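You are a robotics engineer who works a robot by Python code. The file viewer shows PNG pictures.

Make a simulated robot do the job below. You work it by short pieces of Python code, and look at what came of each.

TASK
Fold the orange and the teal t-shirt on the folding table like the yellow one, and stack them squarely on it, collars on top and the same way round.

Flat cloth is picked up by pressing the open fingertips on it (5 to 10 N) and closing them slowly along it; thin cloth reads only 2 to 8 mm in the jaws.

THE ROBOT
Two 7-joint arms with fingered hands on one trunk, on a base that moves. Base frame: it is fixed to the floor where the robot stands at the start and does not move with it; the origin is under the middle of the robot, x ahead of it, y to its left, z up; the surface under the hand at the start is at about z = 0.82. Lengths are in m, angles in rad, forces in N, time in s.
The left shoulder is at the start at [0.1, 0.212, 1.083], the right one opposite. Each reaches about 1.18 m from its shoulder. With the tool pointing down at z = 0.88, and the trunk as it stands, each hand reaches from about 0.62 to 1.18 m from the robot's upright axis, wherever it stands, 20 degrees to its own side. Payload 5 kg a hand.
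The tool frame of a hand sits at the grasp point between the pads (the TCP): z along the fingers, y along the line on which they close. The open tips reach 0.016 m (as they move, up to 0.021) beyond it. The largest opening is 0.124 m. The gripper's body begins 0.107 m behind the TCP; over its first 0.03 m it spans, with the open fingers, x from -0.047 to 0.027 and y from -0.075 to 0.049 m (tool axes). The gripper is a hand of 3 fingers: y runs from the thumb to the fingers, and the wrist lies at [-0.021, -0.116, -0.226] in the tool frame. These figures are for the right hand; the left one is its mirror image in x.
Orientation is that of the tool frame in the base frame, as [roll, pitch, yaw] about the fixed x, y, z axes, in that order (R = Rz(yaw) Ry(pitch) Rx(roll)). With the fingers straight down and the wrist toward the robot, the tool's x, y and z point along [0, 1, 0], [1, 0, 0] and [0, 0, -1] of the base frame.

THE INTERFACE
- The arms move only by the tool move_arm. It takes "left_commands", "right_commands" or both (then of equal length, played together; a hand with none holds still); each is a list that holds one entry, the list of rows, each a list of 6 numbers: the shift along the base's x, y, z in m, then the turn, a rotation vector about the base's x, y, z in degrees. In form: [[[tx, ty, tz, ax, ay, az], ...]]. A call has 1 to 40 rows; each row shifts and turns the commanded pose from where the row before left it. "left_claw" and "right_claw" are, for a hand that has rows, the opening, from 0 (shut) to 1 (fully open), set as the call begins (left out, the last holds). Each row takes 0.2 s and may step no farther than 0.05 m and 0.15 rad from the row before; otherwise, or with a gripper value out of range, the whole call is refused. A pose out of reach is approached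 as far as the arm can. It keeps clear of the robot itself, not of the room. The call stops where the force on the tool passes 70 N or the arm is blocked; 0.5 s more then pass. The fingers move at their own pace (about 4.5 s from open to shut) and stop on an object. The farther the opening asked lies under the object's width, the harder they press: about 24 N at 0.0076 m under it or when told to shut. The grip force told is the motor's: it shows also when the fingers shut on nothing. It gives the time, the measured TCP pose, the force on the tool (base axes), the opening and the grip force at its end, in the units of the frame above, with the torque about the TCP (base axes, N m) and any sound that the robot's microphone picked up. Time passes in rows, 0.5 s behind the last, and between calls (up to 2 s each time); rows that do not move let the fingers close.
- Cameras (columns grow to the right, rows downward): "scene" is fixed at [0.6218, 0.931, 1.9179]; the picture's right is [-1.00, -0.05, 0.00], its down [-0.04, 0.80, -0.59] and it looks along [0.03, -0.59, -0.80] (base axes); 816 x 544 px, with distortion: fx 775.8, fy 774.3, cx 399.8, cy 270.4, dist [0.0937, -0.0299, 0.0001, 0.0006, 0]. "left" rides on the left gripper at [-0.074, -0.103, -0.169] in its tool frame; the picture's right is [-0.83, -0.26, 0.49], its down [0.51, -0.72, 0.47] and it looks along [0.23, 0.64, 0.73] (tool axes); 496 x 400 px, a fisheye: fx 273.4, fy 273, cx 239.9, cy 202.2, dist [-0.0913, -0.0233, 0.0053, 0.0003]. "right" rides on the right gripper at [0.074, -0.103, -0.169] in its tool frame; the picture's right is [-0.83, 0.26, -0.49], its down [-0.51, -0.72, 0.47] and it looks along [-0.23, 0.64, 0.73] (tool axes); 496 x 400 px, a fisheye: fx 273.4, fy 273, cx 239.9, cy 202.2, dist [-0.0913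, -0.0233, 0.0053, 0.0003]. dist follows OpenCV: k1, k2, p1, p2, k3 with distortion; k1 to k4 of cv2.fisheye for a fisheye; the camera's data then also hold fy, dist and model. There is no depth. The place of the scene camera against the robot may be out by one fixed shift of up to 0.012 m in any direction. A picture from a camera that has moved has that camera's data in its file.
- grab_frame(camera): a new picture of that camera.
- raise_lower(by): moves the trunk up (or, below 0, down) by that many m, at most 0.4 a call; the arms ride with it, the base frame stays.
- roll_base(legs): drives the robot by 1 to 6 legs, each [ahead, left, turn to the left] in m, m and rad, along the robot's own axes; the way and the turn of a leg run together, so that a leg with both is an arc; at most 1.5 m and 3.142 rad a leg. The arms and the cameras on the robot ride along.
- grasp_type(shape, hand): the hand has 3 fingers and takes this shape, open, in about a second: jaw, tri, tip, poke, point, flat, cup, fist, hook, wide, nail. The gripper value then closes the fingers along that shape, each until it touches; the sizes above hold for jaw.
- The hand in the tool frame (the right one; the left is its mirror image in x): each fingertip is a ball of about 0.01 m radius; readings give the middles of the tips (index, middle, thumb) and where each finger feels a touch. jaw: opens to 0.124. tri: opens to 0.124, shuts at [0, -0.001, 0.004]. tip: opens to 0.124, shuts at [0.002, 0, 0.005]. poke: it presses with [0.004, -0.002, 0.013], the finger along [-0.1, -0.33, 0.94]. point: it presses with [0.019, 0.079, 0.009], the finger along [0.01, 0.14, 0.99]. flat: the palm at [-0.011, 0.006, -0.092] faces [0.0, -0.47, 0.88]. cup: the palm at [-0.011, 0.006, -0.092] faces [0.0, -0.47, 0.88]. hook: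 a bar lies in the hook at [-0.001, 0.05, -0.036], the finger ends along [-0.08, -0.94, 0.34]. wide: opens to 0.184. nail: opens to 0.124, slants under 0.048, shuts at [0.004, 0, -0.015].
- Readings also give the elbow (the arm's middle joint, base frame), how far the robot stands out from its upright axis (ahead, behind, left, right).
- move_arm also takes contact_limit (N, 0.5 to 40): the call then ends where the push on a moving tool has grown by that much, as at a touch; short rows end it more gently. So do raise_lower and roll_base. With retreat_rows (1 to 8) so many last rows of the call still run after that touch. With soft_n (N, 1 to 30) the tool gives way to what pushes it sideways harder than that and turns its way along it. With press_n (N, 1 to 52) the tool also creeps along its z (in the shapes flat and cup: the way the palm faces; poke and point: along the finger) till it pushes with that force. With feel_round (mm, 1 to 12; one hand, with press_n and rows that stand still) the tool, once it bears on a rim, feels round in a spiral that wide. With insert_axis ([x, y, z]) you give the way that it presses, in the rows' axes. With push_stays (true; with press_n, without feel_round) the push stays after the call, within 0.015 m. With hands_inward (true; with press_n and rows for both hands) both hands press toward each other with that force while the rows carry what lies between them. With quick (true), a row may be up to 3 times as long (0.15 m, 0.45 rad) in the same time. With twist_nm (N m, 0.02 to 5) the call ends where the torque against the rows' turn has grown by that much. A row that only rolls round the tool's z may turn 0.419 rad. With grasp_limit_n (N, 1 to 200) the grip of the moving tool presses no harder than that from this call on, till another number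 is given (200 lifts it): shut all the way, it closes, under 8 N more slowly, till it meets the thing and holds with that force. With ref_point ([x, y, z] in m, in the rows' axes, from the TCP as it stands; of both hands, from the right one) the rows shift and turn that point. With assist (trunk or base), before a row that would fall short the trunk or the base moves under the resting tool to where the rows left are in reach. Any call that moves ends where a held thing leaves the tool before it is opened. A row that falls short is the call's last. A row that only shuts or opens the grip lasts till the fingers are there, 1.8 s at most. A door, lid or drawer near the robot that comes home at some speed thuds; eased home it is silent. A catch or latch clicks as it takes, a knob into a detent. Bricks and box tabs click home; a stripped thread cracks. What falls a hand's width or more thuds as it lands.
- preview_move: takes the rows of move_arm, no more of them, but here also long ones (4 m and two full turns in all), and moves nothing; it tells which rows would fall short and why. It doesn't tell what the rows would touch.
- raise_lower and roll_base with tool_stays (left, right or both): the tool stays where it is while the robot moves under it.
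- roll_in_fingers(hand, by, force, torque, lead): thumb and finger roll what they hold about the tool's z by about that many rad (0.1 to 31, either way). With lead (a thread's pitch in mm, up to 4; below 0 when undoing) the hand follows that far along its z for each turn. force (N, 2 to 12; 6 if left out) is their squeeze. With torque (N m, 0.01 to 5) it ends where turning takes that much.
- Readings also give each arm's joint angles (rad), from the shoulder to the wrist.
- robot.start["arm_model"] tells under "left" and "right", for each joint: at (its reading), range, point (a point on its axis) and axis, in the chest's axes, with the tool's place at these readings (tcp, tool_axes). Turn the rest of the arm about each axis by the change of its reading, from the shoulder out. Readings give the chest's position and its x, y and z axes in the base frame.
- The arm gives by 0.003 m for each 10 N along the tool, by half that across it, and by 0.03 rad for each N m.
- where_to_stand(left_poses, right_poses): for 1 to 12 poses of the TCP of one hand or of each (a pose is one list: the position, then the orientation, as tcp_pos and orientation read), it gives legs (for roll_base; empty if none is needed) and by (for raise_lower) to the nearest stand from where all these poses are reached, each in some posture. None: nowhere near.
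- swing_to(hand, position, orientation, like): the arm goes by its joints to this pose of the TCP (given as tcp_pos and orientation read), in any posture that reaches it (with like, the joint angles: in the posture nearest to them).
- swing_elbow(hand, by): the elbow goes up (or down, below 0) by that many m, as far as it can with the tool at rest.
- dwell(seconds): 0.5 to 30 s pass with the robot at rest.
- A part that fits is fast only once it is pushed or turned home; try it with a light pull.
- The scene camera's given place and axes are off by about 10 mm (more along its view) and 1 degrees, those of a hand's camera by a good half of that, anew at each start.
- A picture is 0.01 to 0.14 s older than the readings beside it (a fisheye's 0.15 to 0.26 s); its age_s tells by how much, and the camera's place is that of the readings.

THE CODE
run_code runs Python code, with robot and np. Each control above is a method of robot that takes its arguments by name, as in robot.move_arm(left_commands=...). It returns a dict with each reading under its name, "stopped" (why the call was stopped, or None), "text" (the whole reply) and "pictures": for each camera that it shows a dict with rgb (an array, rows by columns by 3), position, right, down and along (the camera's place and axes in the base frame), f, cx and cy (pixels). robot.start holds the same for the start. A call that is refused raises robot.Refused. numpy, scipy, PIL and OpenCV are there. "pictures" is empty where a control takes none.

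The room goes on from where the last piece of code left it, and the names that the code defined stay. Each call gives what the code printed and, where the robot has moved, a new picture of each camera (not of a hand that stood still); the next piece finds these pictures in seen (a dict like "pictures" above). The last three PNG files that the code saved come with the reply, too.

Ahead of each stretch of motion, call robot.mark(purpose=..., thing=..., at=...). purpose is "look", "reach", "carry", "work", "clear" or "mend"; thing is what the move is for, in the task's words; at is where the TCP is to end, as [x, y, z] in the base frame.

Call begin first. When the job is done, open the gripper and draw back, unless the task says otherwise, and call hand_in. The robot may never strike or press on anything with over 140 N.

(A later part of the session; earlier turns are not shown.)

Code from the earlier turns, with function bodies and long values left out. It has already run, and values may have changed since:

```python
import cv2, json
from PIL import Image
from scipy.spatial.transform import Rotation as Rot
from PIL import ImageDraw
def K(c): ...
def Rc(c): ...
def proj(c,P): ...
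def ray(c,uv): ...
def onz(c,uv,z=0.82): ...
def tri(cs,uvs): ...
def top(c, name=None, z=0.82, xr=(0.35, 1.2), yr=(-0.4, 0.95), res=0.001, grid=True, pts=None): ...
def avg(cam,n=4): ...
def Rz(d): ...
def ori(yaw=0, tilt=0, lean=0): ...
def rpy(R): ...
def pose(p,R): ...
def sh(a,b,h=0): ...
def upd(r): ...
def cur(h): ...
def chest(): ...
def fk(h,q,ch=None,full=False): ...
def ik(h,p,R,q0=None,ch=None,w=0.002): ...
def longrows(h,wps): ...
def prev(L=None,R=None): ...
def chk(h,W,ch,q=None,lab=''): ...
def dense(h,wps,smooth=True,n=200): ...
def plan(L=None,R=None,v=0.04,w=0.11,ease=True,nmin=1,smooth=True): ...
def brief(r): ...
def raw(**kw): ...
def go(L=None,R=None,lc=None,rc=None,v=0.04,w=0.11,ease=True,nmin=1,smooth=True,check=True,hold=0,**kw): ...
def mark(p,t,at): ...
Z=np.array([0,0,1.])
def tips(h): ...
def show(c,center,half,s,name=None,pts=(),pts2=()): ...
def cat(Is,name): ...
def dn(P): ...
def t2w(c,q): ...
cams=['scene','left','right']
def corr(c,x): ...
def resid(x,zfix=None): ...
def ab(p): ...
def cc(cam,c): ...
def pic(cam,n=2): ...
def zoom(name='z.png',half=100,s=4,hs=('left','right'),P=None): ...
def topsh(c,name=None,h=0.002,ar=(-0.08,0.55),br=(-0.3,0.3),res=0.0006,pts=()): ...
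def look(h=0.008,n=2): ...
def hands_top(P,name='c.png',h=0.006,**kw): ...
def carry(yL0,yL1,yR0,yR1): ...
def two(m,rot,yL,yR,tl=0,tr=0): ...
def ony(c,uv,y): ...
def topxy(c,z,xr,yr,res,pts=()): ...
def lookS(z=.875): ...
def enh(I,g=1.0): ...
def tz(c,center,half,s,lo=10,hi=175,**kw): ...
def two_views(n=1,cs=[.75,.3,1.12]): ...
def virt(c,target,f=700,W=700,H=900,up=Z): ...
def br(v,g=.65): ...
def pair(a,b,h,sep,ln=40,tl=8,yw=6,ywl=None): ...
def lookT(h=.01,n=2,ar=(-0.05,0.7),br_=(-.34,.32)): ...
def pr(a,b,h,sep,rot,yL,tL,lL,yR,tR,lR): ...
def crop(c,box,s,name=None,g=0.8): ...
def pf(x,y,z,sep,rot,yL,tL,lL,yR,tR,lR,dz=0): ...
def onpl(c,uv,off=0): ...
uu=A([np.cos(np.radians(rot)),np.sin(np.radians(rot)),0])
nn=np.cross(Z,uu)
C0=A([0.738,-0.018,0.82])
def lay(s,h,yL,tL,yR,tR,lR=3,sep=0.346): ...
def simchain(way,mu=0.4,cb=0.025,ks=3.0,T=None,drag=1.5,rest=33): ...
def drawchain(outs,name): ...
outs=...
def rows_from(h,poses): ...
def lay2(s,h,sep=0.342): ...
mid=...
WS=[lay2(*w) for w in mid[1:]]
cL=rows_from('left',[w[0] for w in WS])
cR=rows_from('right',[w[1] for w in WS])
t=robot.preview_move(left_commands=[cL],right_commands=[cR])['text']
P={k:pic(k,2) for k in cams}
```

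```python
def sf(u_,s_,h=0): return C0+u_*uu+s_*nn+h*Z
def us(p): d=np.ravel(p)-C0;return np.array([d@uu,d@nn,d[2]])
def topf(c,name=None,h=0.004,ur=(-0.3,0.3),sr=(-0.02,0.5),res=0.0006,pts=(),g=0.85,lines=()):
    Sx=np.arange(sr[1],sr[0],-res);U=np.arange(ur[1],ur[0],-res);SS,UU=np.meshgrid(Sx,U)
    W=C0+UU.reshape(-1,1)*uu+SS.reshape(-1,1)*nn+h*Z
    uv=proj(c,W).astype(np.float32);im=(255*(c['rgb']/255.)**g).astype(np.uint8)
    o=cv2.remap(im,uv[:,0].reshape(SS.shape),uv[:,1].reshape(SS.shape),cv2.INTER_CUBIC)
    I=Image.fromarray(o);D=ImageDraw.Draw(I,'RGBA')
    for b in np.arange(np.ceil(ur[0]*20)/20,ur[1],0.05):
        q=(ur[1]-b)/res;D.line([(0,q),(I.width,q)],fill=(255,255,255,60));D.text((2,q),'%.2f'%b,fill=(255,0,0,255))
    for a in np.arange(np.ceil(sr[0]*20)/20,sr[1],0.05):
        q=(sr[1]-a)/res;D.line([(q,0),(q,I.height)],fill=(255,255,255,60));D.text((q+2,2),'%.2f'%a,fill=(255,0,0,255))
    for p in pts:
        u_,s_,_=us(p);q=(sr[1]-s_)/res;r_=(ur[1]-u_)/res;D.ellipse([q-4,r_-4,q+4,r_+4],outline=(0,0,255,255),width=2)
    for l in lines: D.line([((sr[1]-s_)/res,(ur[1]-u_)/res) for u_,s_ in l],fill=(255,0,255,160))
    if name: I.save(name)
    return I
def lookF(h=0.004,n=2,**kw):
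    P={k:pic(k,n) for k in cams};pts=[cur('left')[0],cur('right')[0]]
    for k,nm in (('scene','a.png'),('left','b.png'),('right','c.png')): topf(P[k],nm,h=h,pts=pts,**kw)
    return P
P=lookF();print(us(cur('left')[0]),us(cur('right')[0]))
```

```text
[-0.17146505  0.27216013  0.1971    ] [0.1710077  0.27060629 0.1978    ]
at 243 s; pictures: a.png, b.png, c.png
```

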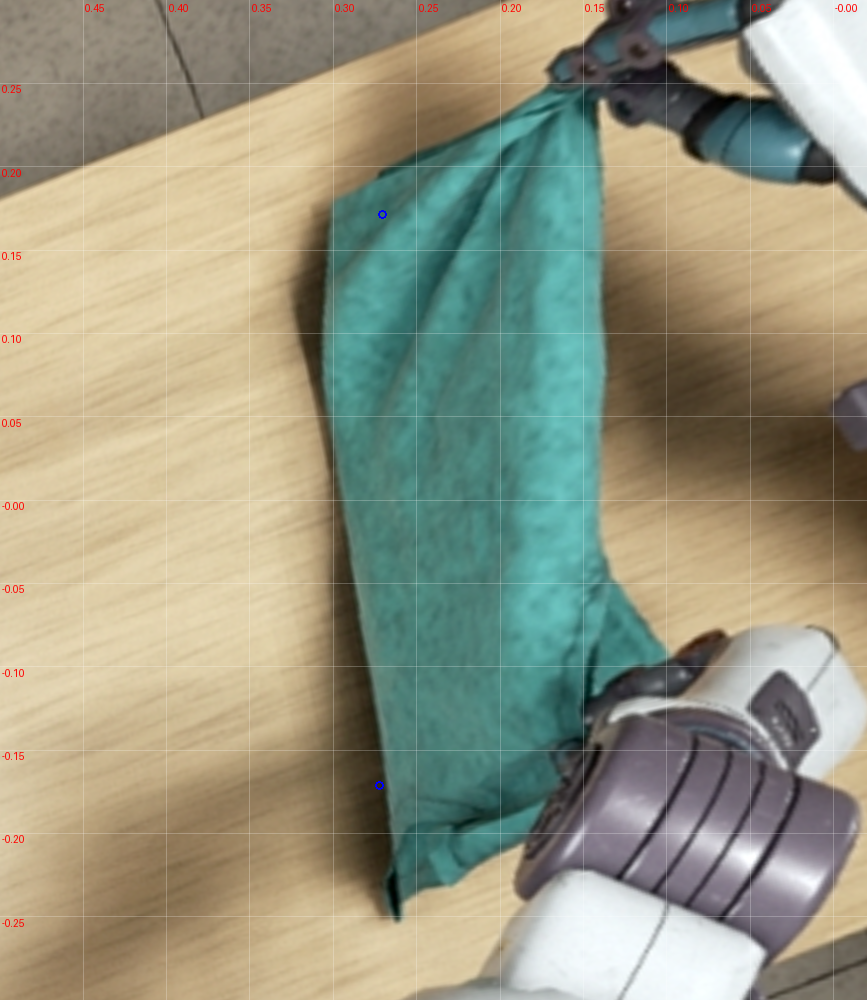

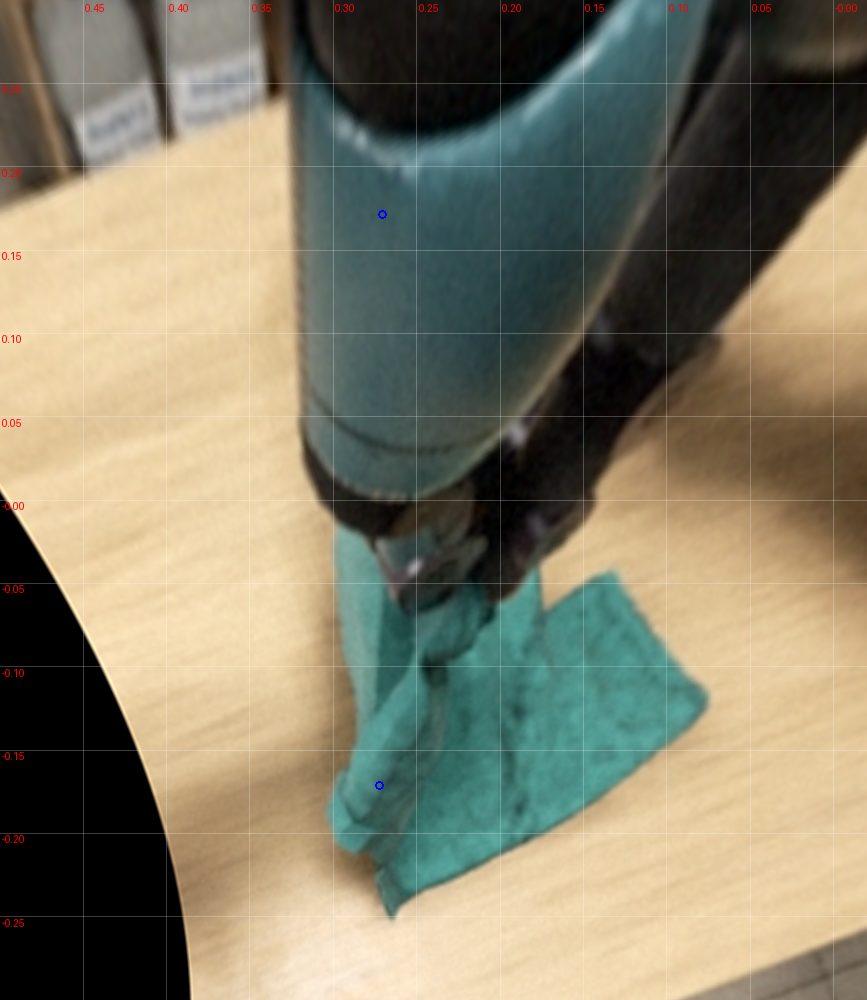

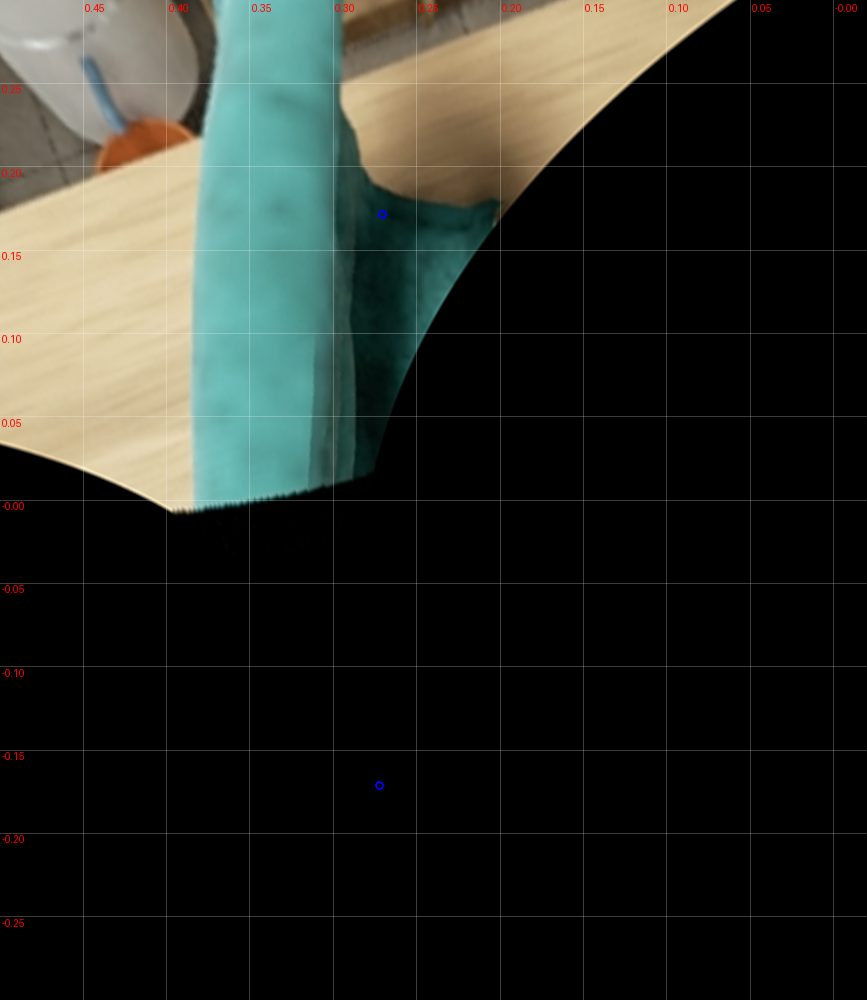

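```python
def two2(uL,sL,hL,uR,sR,hR,yL,tL,yR,tR,lR=0): return (sf(uL,sL,hL),ori(yL,tL)),(sf(uR,sR,hR),ori(yR,tR,lR))
Wa=[two2(-0.176,0.34,0.14,0.163,0.36,0.14,-68,3,27,32),two2(-0.181,0.395,0.09,0.155,0.425,0.088,-75,0,31,33)]
prev([w[0] for w in Wa],[w[1] for w in Wa])
for l,r in Wa: print(np.round(ik('right',*r)[0],2),ik('right',*r)[1])
for tl in (15,20,25): print(tl,ik('right',sf(0.155,0.41,0.04),ori(30,tl)))
```

```text
every row is in reach
left fingertips at the last pose, as now bent (base frame): [[0.623, 0.395, 0.905], [0.645, 0.4, 0.905], [0.629, 0.414, 0.906]]
right fingertips at the last pose, as now bent (base frame): [[0.962, 0.389, 0.906], [0.979, 0.364, 0.906], [0.962, 0.371, 0.901]]
[ 1.61 -0.03 -1.37  0.99  0.2  -0.61  1.05] 9.216201795673532e-06
[ 1.58 -0.21 -1.38  0.68  0.15 -0.4   1.05] 3.0963040088520585e-05
15 (array([ 1.67301086, -0.35143   , -1.54912785,  0.36725097,  0.96590293,
       -0.47441559,  0.47653386]), 0.007342592091665077)
20 (array([ 1.59856573, -0.32888123, -1.32235092,  0.42524439,  0.63486425,
       -0.45072193,  0.53827075]), 0.00013242527936824138)
25 (array([ 1.58688294, -0.26518771, -1.42234505,  0.54324966,  0.44696073,
       -0.40549015,  0.81471417]), 6.62523798451819e-05)
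at 243 s; pictures: scene
```

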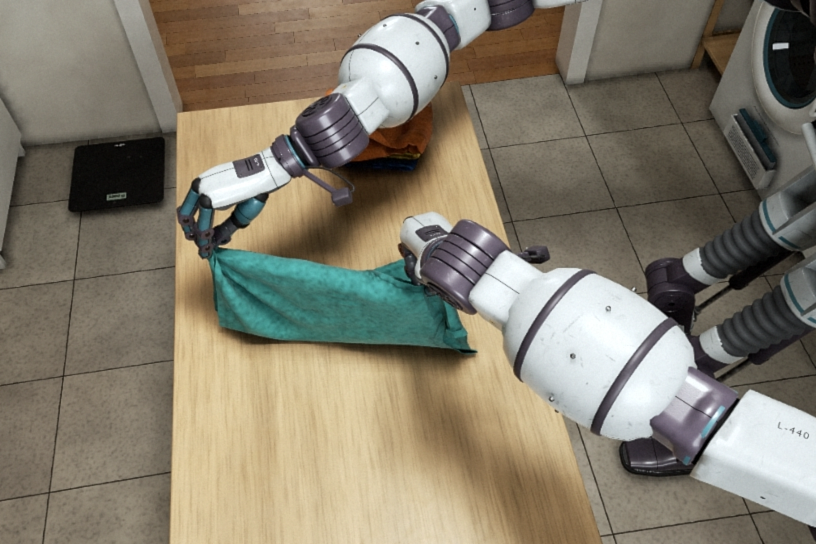

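```python
mark('work','teal t-shirt (lay the body flat up to the first side fold)',Wa[-1][0][0])
go(L=[w[0] for w in Wa],R=[w[1] for w in Wa],v=0.025)
P=lookF(sr=(0.03,0.55));print(us(cur('left')[0]),us(cur('right')[0]))
```

```text
rows 10
t 245.8 stopped None
  left [0.6281, 0.4022, 0.9101] F [0.3, -0.2, 0.0] w 0.0 gf 23.6 q [1.585, 1.307, -1.401, 1.731, 2.005, -1.016, -1.1] el [0.2101, 0.665, 1.2251]
  right [0.9642, 0.3752, 0.9081] F [0.2, -1.6, -1.1] w 0.0 gf 23.7 q [1.602, -0.213, -1.438, 0.681, 0.155, -0.398, 1.112] el [0.4911, -0.0759, 1.116]
   | left joints allow a turn about the tool's z of: [2.443, -3.491]
   | right joints allow a turn about the tool's z of: [0.698, -0.349]
[-0.18119734  0.39473228  0.0901    ] [0.15448505 0.42650563 0.0881    ]
at 246 s; pictures: scene, right, left, a.png, b.png, c.png
```

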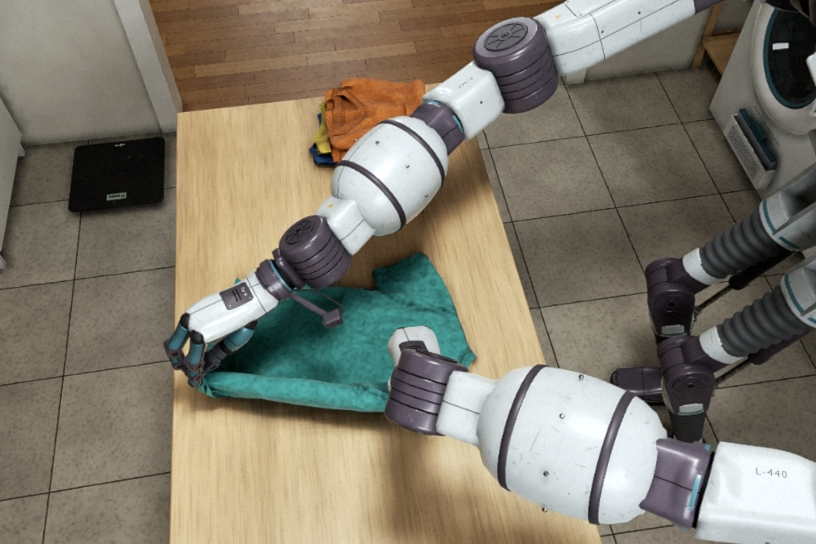

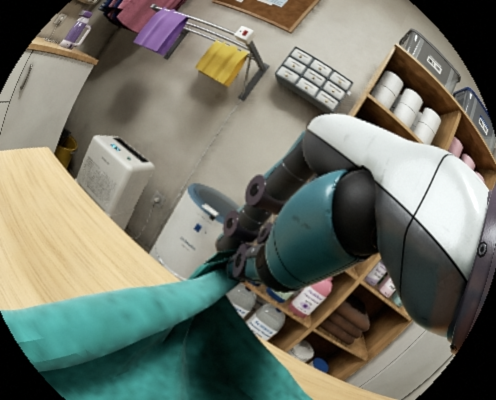

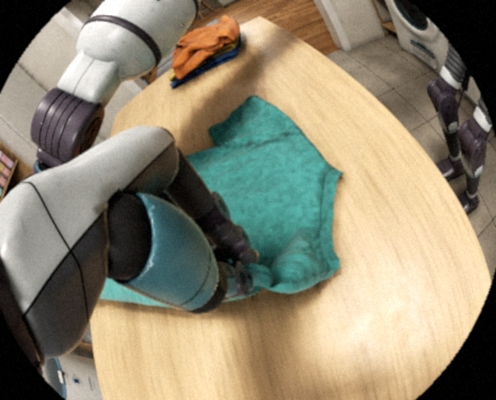

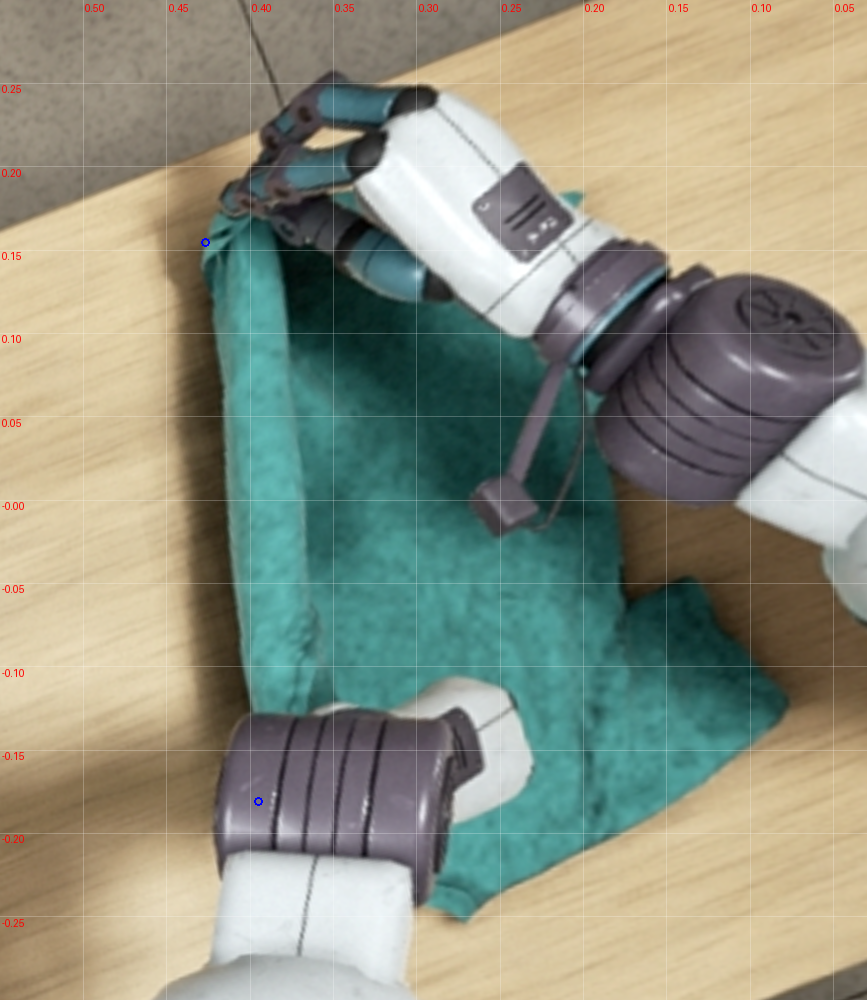

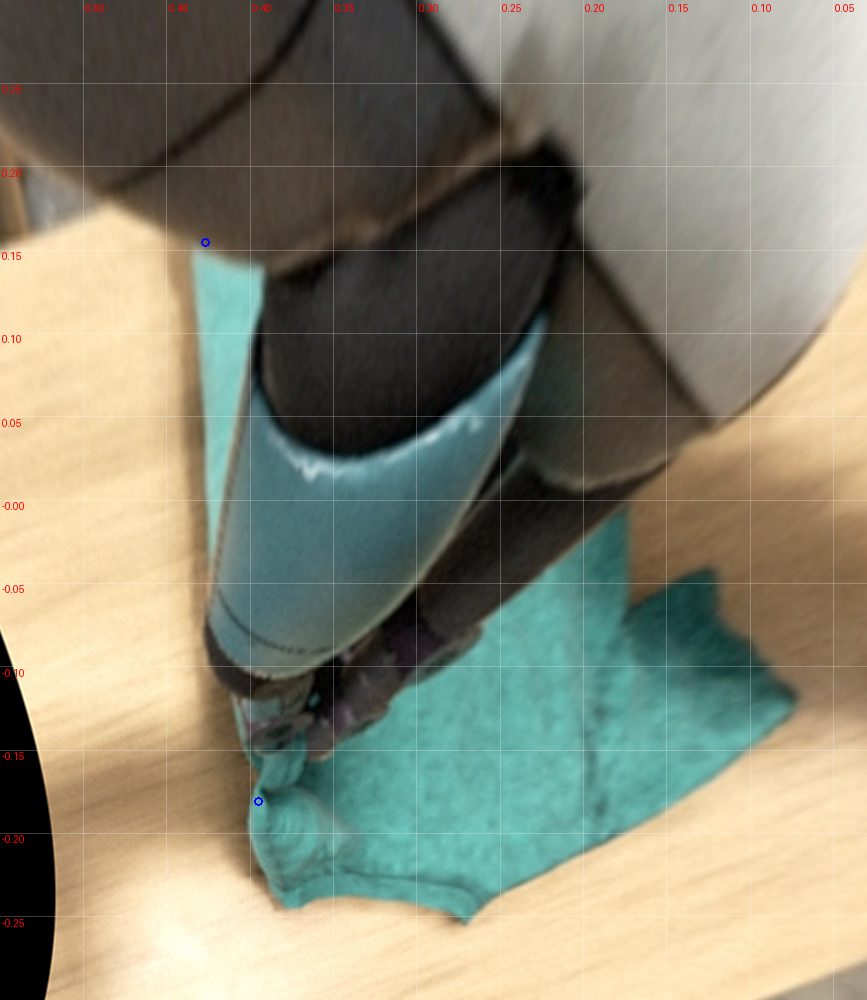

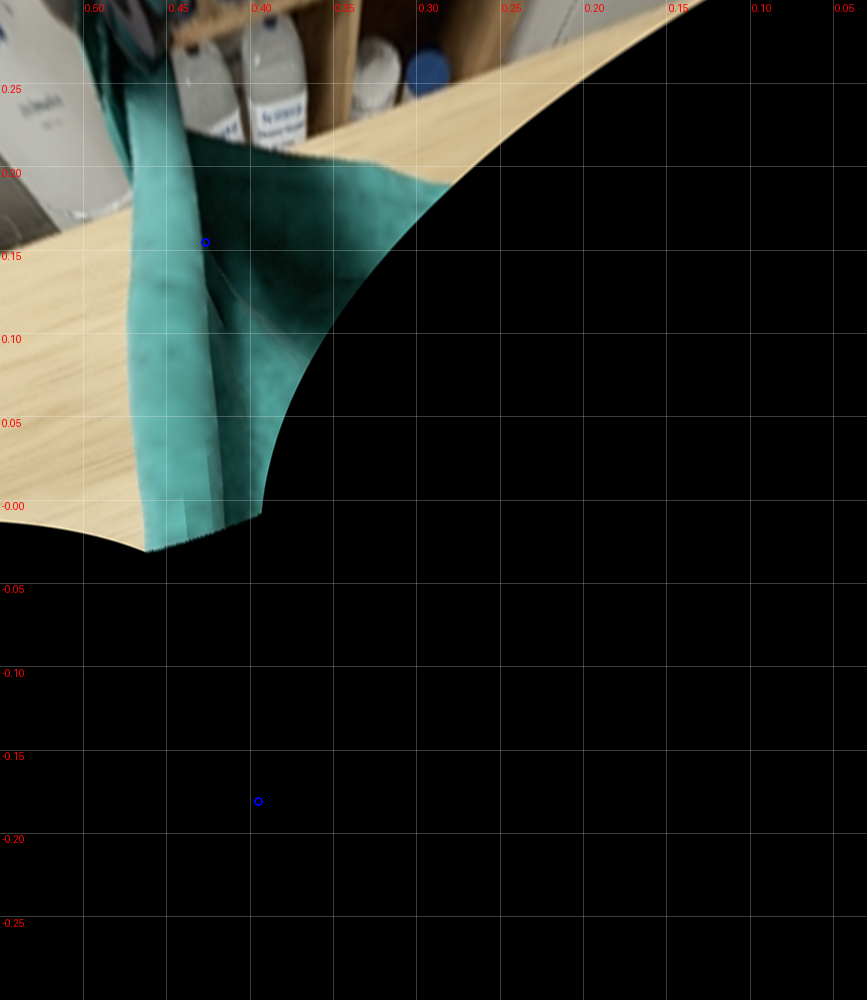

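```python
Wb=[two2(-0.183,0.396,0.06,0.156,0.424,0.06,-78,0,31,30),two2(-0.184,0.381,0.036,0.158,0.411,0.038,-82,0,31,26)]
mark('work','teal t-shirt (first side fold)',Wb[-1][0][0])
go(L=[w[0] for w in Wb],R=[w[1] for w in Wb],v=0.014)
P=lookF(h=0.012,sr=(0.03,0.55));print(us(cur('left')[0]),us(cur('right')[0]))
```

```text
rows 7
t 248.0 stopped None
  left [0.6233, 0.389, 0.8553] F [0.6, -0.2, 0.3] w 0.0 gf 23.5 q [1.538, 1.251, -1.442, 1.676, 2.042, -1.009, -1.265] el [0.2301, 0.6552, 1.206]
  right [0.9653, 0.3593, 0.8577] F [0.0, -1.2, -0.7] w 0.0 gf 23.4 q [1.628, -0.269, -1.571, 0.52, 0.508, -0.347, 0.908] el [0.4859, -0.05, 1.1259]
   | left joints allow a turn about the tool's z of: [2.269, -3.491]
   | right joints allow a turn about the tool's z of: [0.524, 0.0]
[-0.18363226  0.38089931  0.0353    ] [0.15832934 0.4110382  0.0377    ]
at 248 s; pictures: scene, right, left, a.png, b.png, c.png
```

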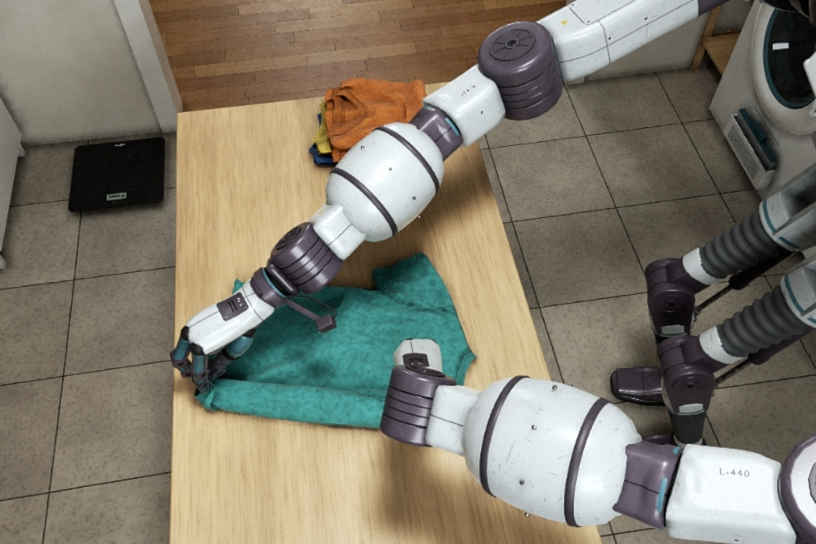

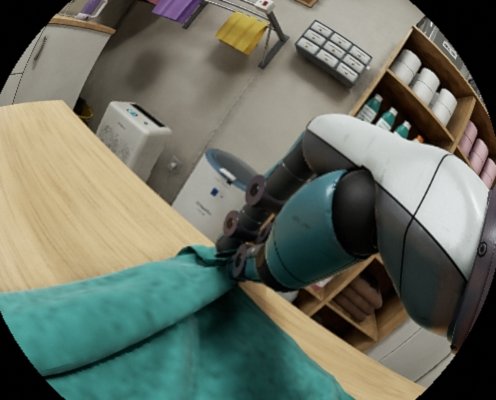

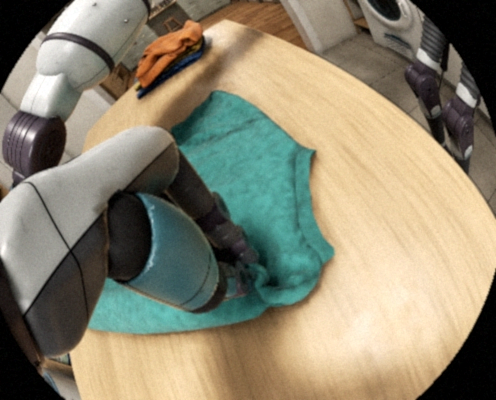

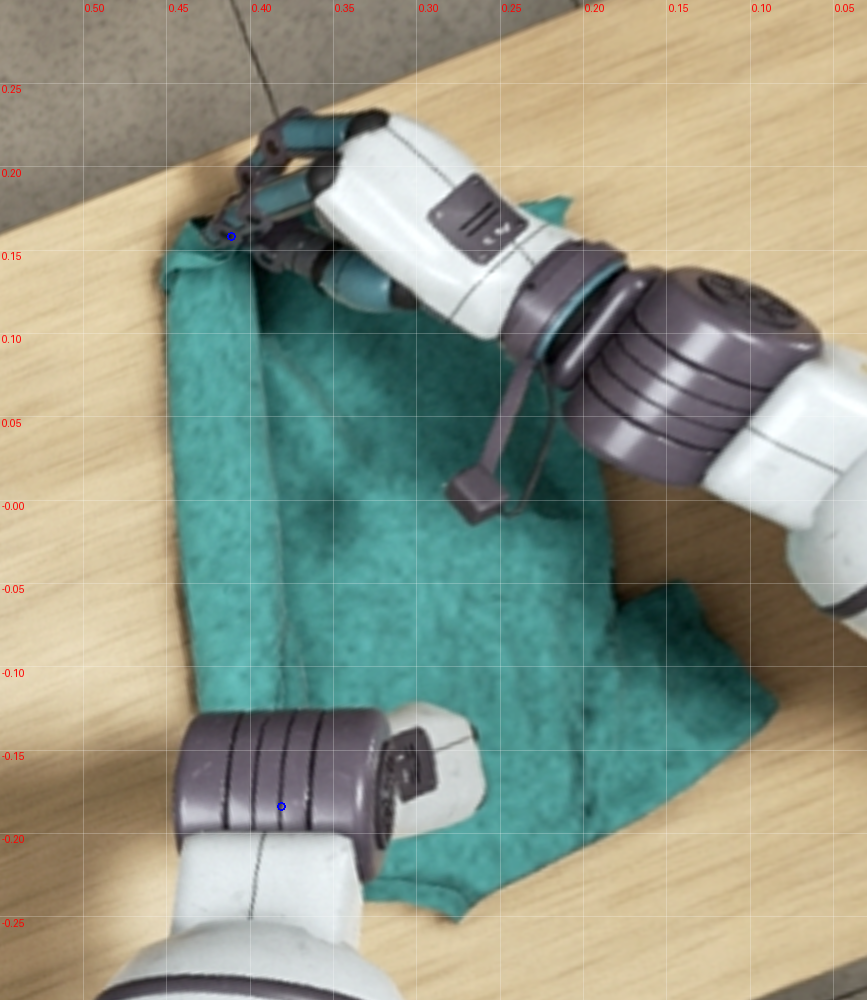

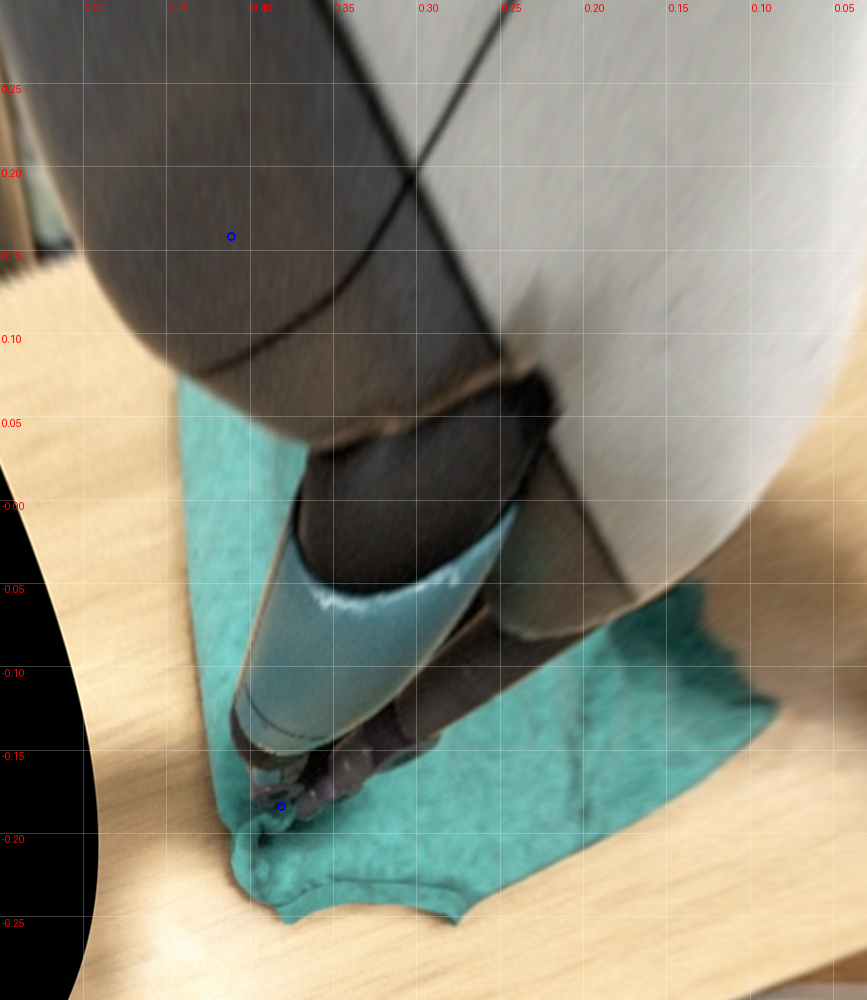

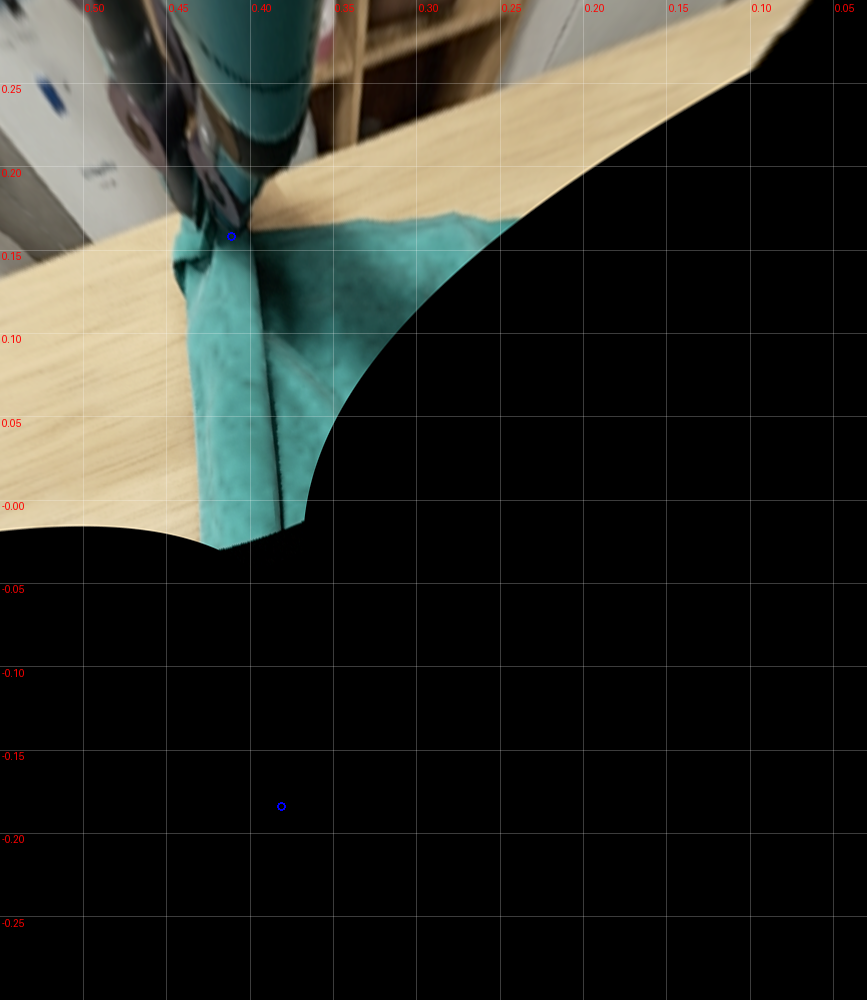

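```python
Wc=[two2(-0.183,0.361,0.029,0.160,0.395,0.034,-85,0,31,24)]
go(L=[w[0] for w in Wc],R=[w[1] for w in Wc],v=0.007,nmin=3)
P=lookF(h=0.012,sr=(0.03,0.55));print(us(cur('left')[0]),us(cur('right')[0]))
```

```text
rows 5
t 249.5 stopped None
  left [0.62, 0.37, 0.8497] F [0.7, 0.1, 0.3] w 0.0 gf 24.3 q [1.529, 1.225, -1.44, 1.684, 2.03, -1.023, -1.274] el [0.2391, 0.6499, 1.1998]
  right [0.9646, 0.3424, 0.854] F [-0.3, -1.1, -0.8] w 0.0 gf 23.9 q [1.634, -0.223, -1.578, 0.578, 0.574, -0.37, 0.857] el [0.4931, -0.071, 1.125]
   | left joints allow a turn about the tool's z of: [2.269, -3.491]
   | right joints allow a turn about the tool's z of: [0.698, 0.0]
[-0.18358281  0.36161492  0.0297    ] [0.16057463 0.39427339 0.034     ]
at 250 s; pictures: scene, right, left, a.png, b.png, c.png
```

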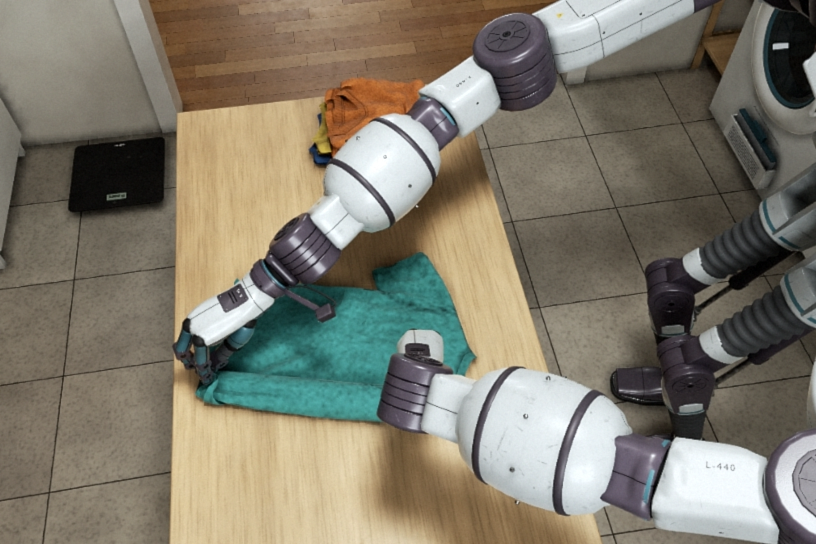

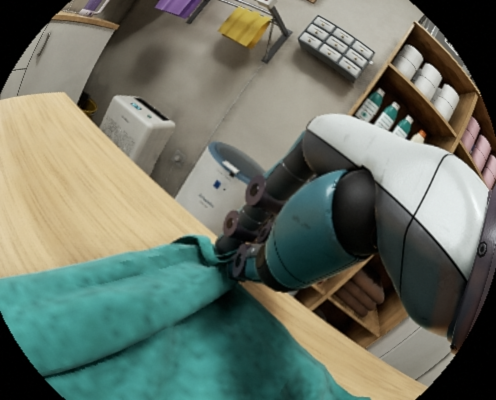

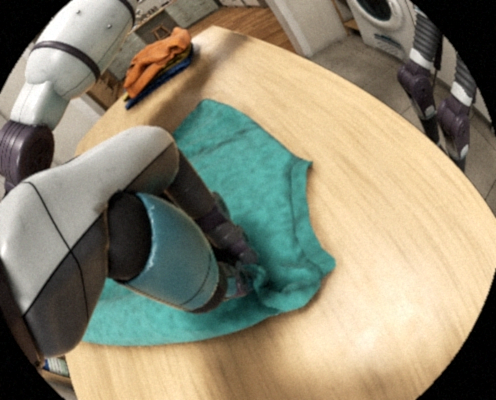

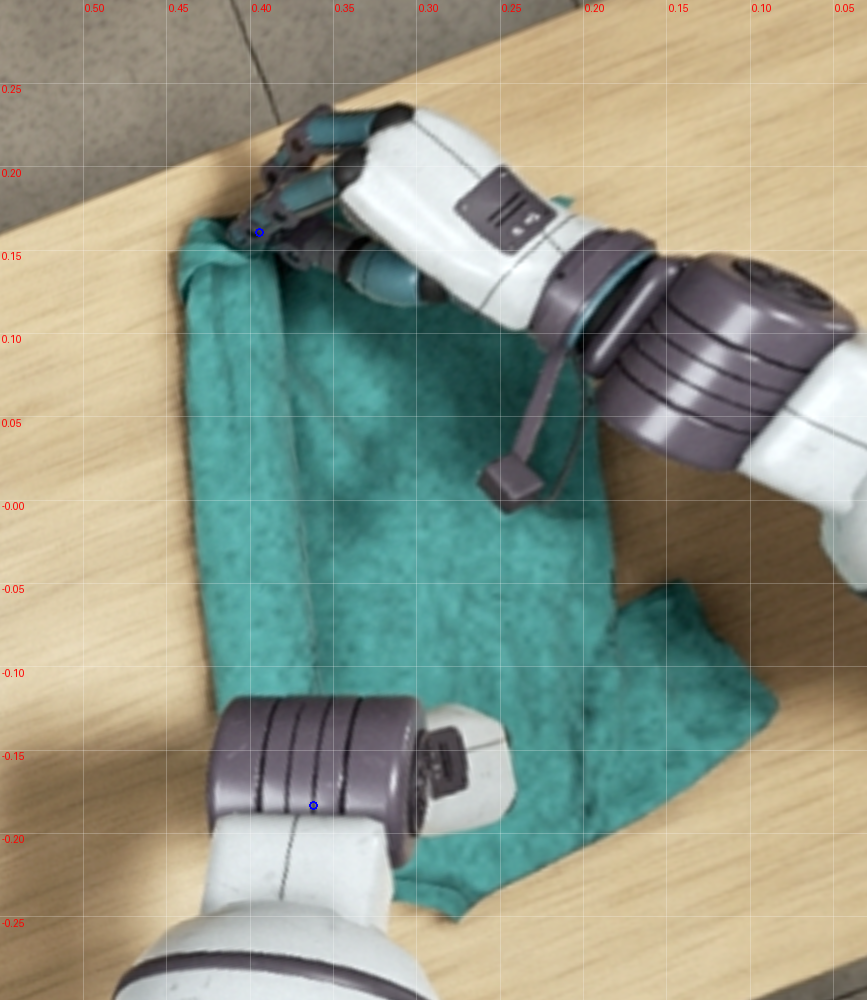

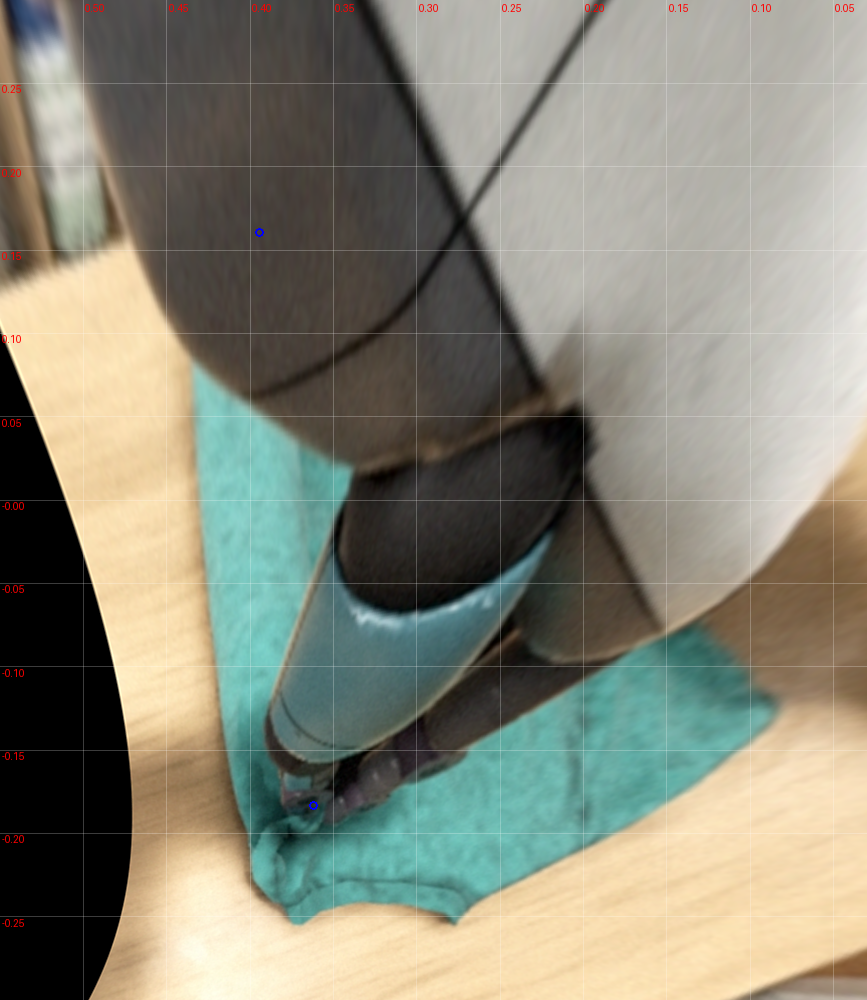

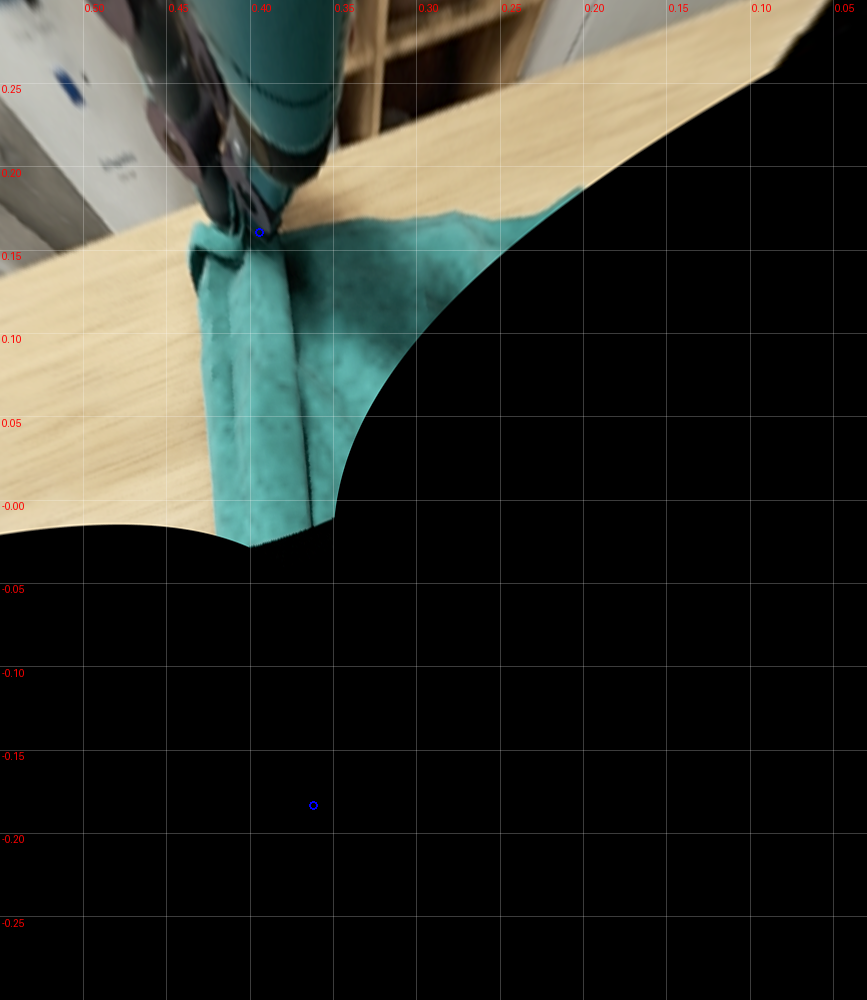

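```python
mark('clear','teal t-shirt (let go of the first side)',sf(-0.183,0.335,0.07))
dL=(-0.018*nn+0.002*Z)/6;dR=(0.006*Z+0.003*uu-0.004*nn)/6
raw(left_commands=[[list(dL)+[0,0,0]]*6],right_commands=[[list(dR)+[0,0,0]]*6],left_claw=0.28,right_claw=0.28)
Wd=[two2(-0.183,0.335,0.075,0.168,0.375,0.085,-85,0,33,22),two2(-0.17,0.27,0.13,0.17,0.28,0.12,-86,0,55,12)]
go(L=[w[0] for w in Wd],R=[w[1] for w in Wd],v=0.03)
P=lookF(h=0.008,sr=(0.03,0.55));print(us(cur('left')[0]),us(cur('right')[0]))
```

```text
t 251.8 stopped None
  left [0.6168, 0.3517, 0.8511] F [-0.1, 0.0, -0.2] w 0.0356 gf 0.1 q [1.562, 1.22, -1.478, 1.717, 2.018, -0.997, -1.236] el [0.2439, 0.6492, 1.202]
  right [0.9666, 0.3378, 0.8597] F [0.6, -1.0, -0.7] w 0.0356 gf 0.1 q [1.642, -0.206, -1.573, 0.604, 0.578, -0.382, 0.853] el [0.496, -0.0789, 1.1268]
   | left joints allow a turn about the tool's z of: [2.269, -3.491]
   | right joints allow a turn about the tool's z of: [0.698, 0.0]
rows 8
t 253.8 stopped None
  left [0.6177, 0.277, 0.9505] F [0.3, -0.4, -0.1] w 0.0356 gf 0.0 q [1.686, 1.185, -1.435, 1.869, 1.943, -1.063, -0.977] el [0.267, 0.6419, 1.224]
  right [0.9539, 0.2287, 0.9409] F [0.7, -0.5, -0.5] w 0.0356 gf 0.1 q [1.747, 0.014, -1.419, 0.754, 1.583, -0.675, -0.37] el [0.528, -0.1831, 1.1758]
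   | left joints allow a turn about the tool's z of: [2.443, -3.316]
   | right joints allow a turn about the tool's z of: [0.175, -0.349]
[-0.16969859  0.26962841  0.1305    ] [0.16978099 0.28044271 0.1209    ]
at 254 s; pictures: scene, right, left, a.png, b.png, c.png
```

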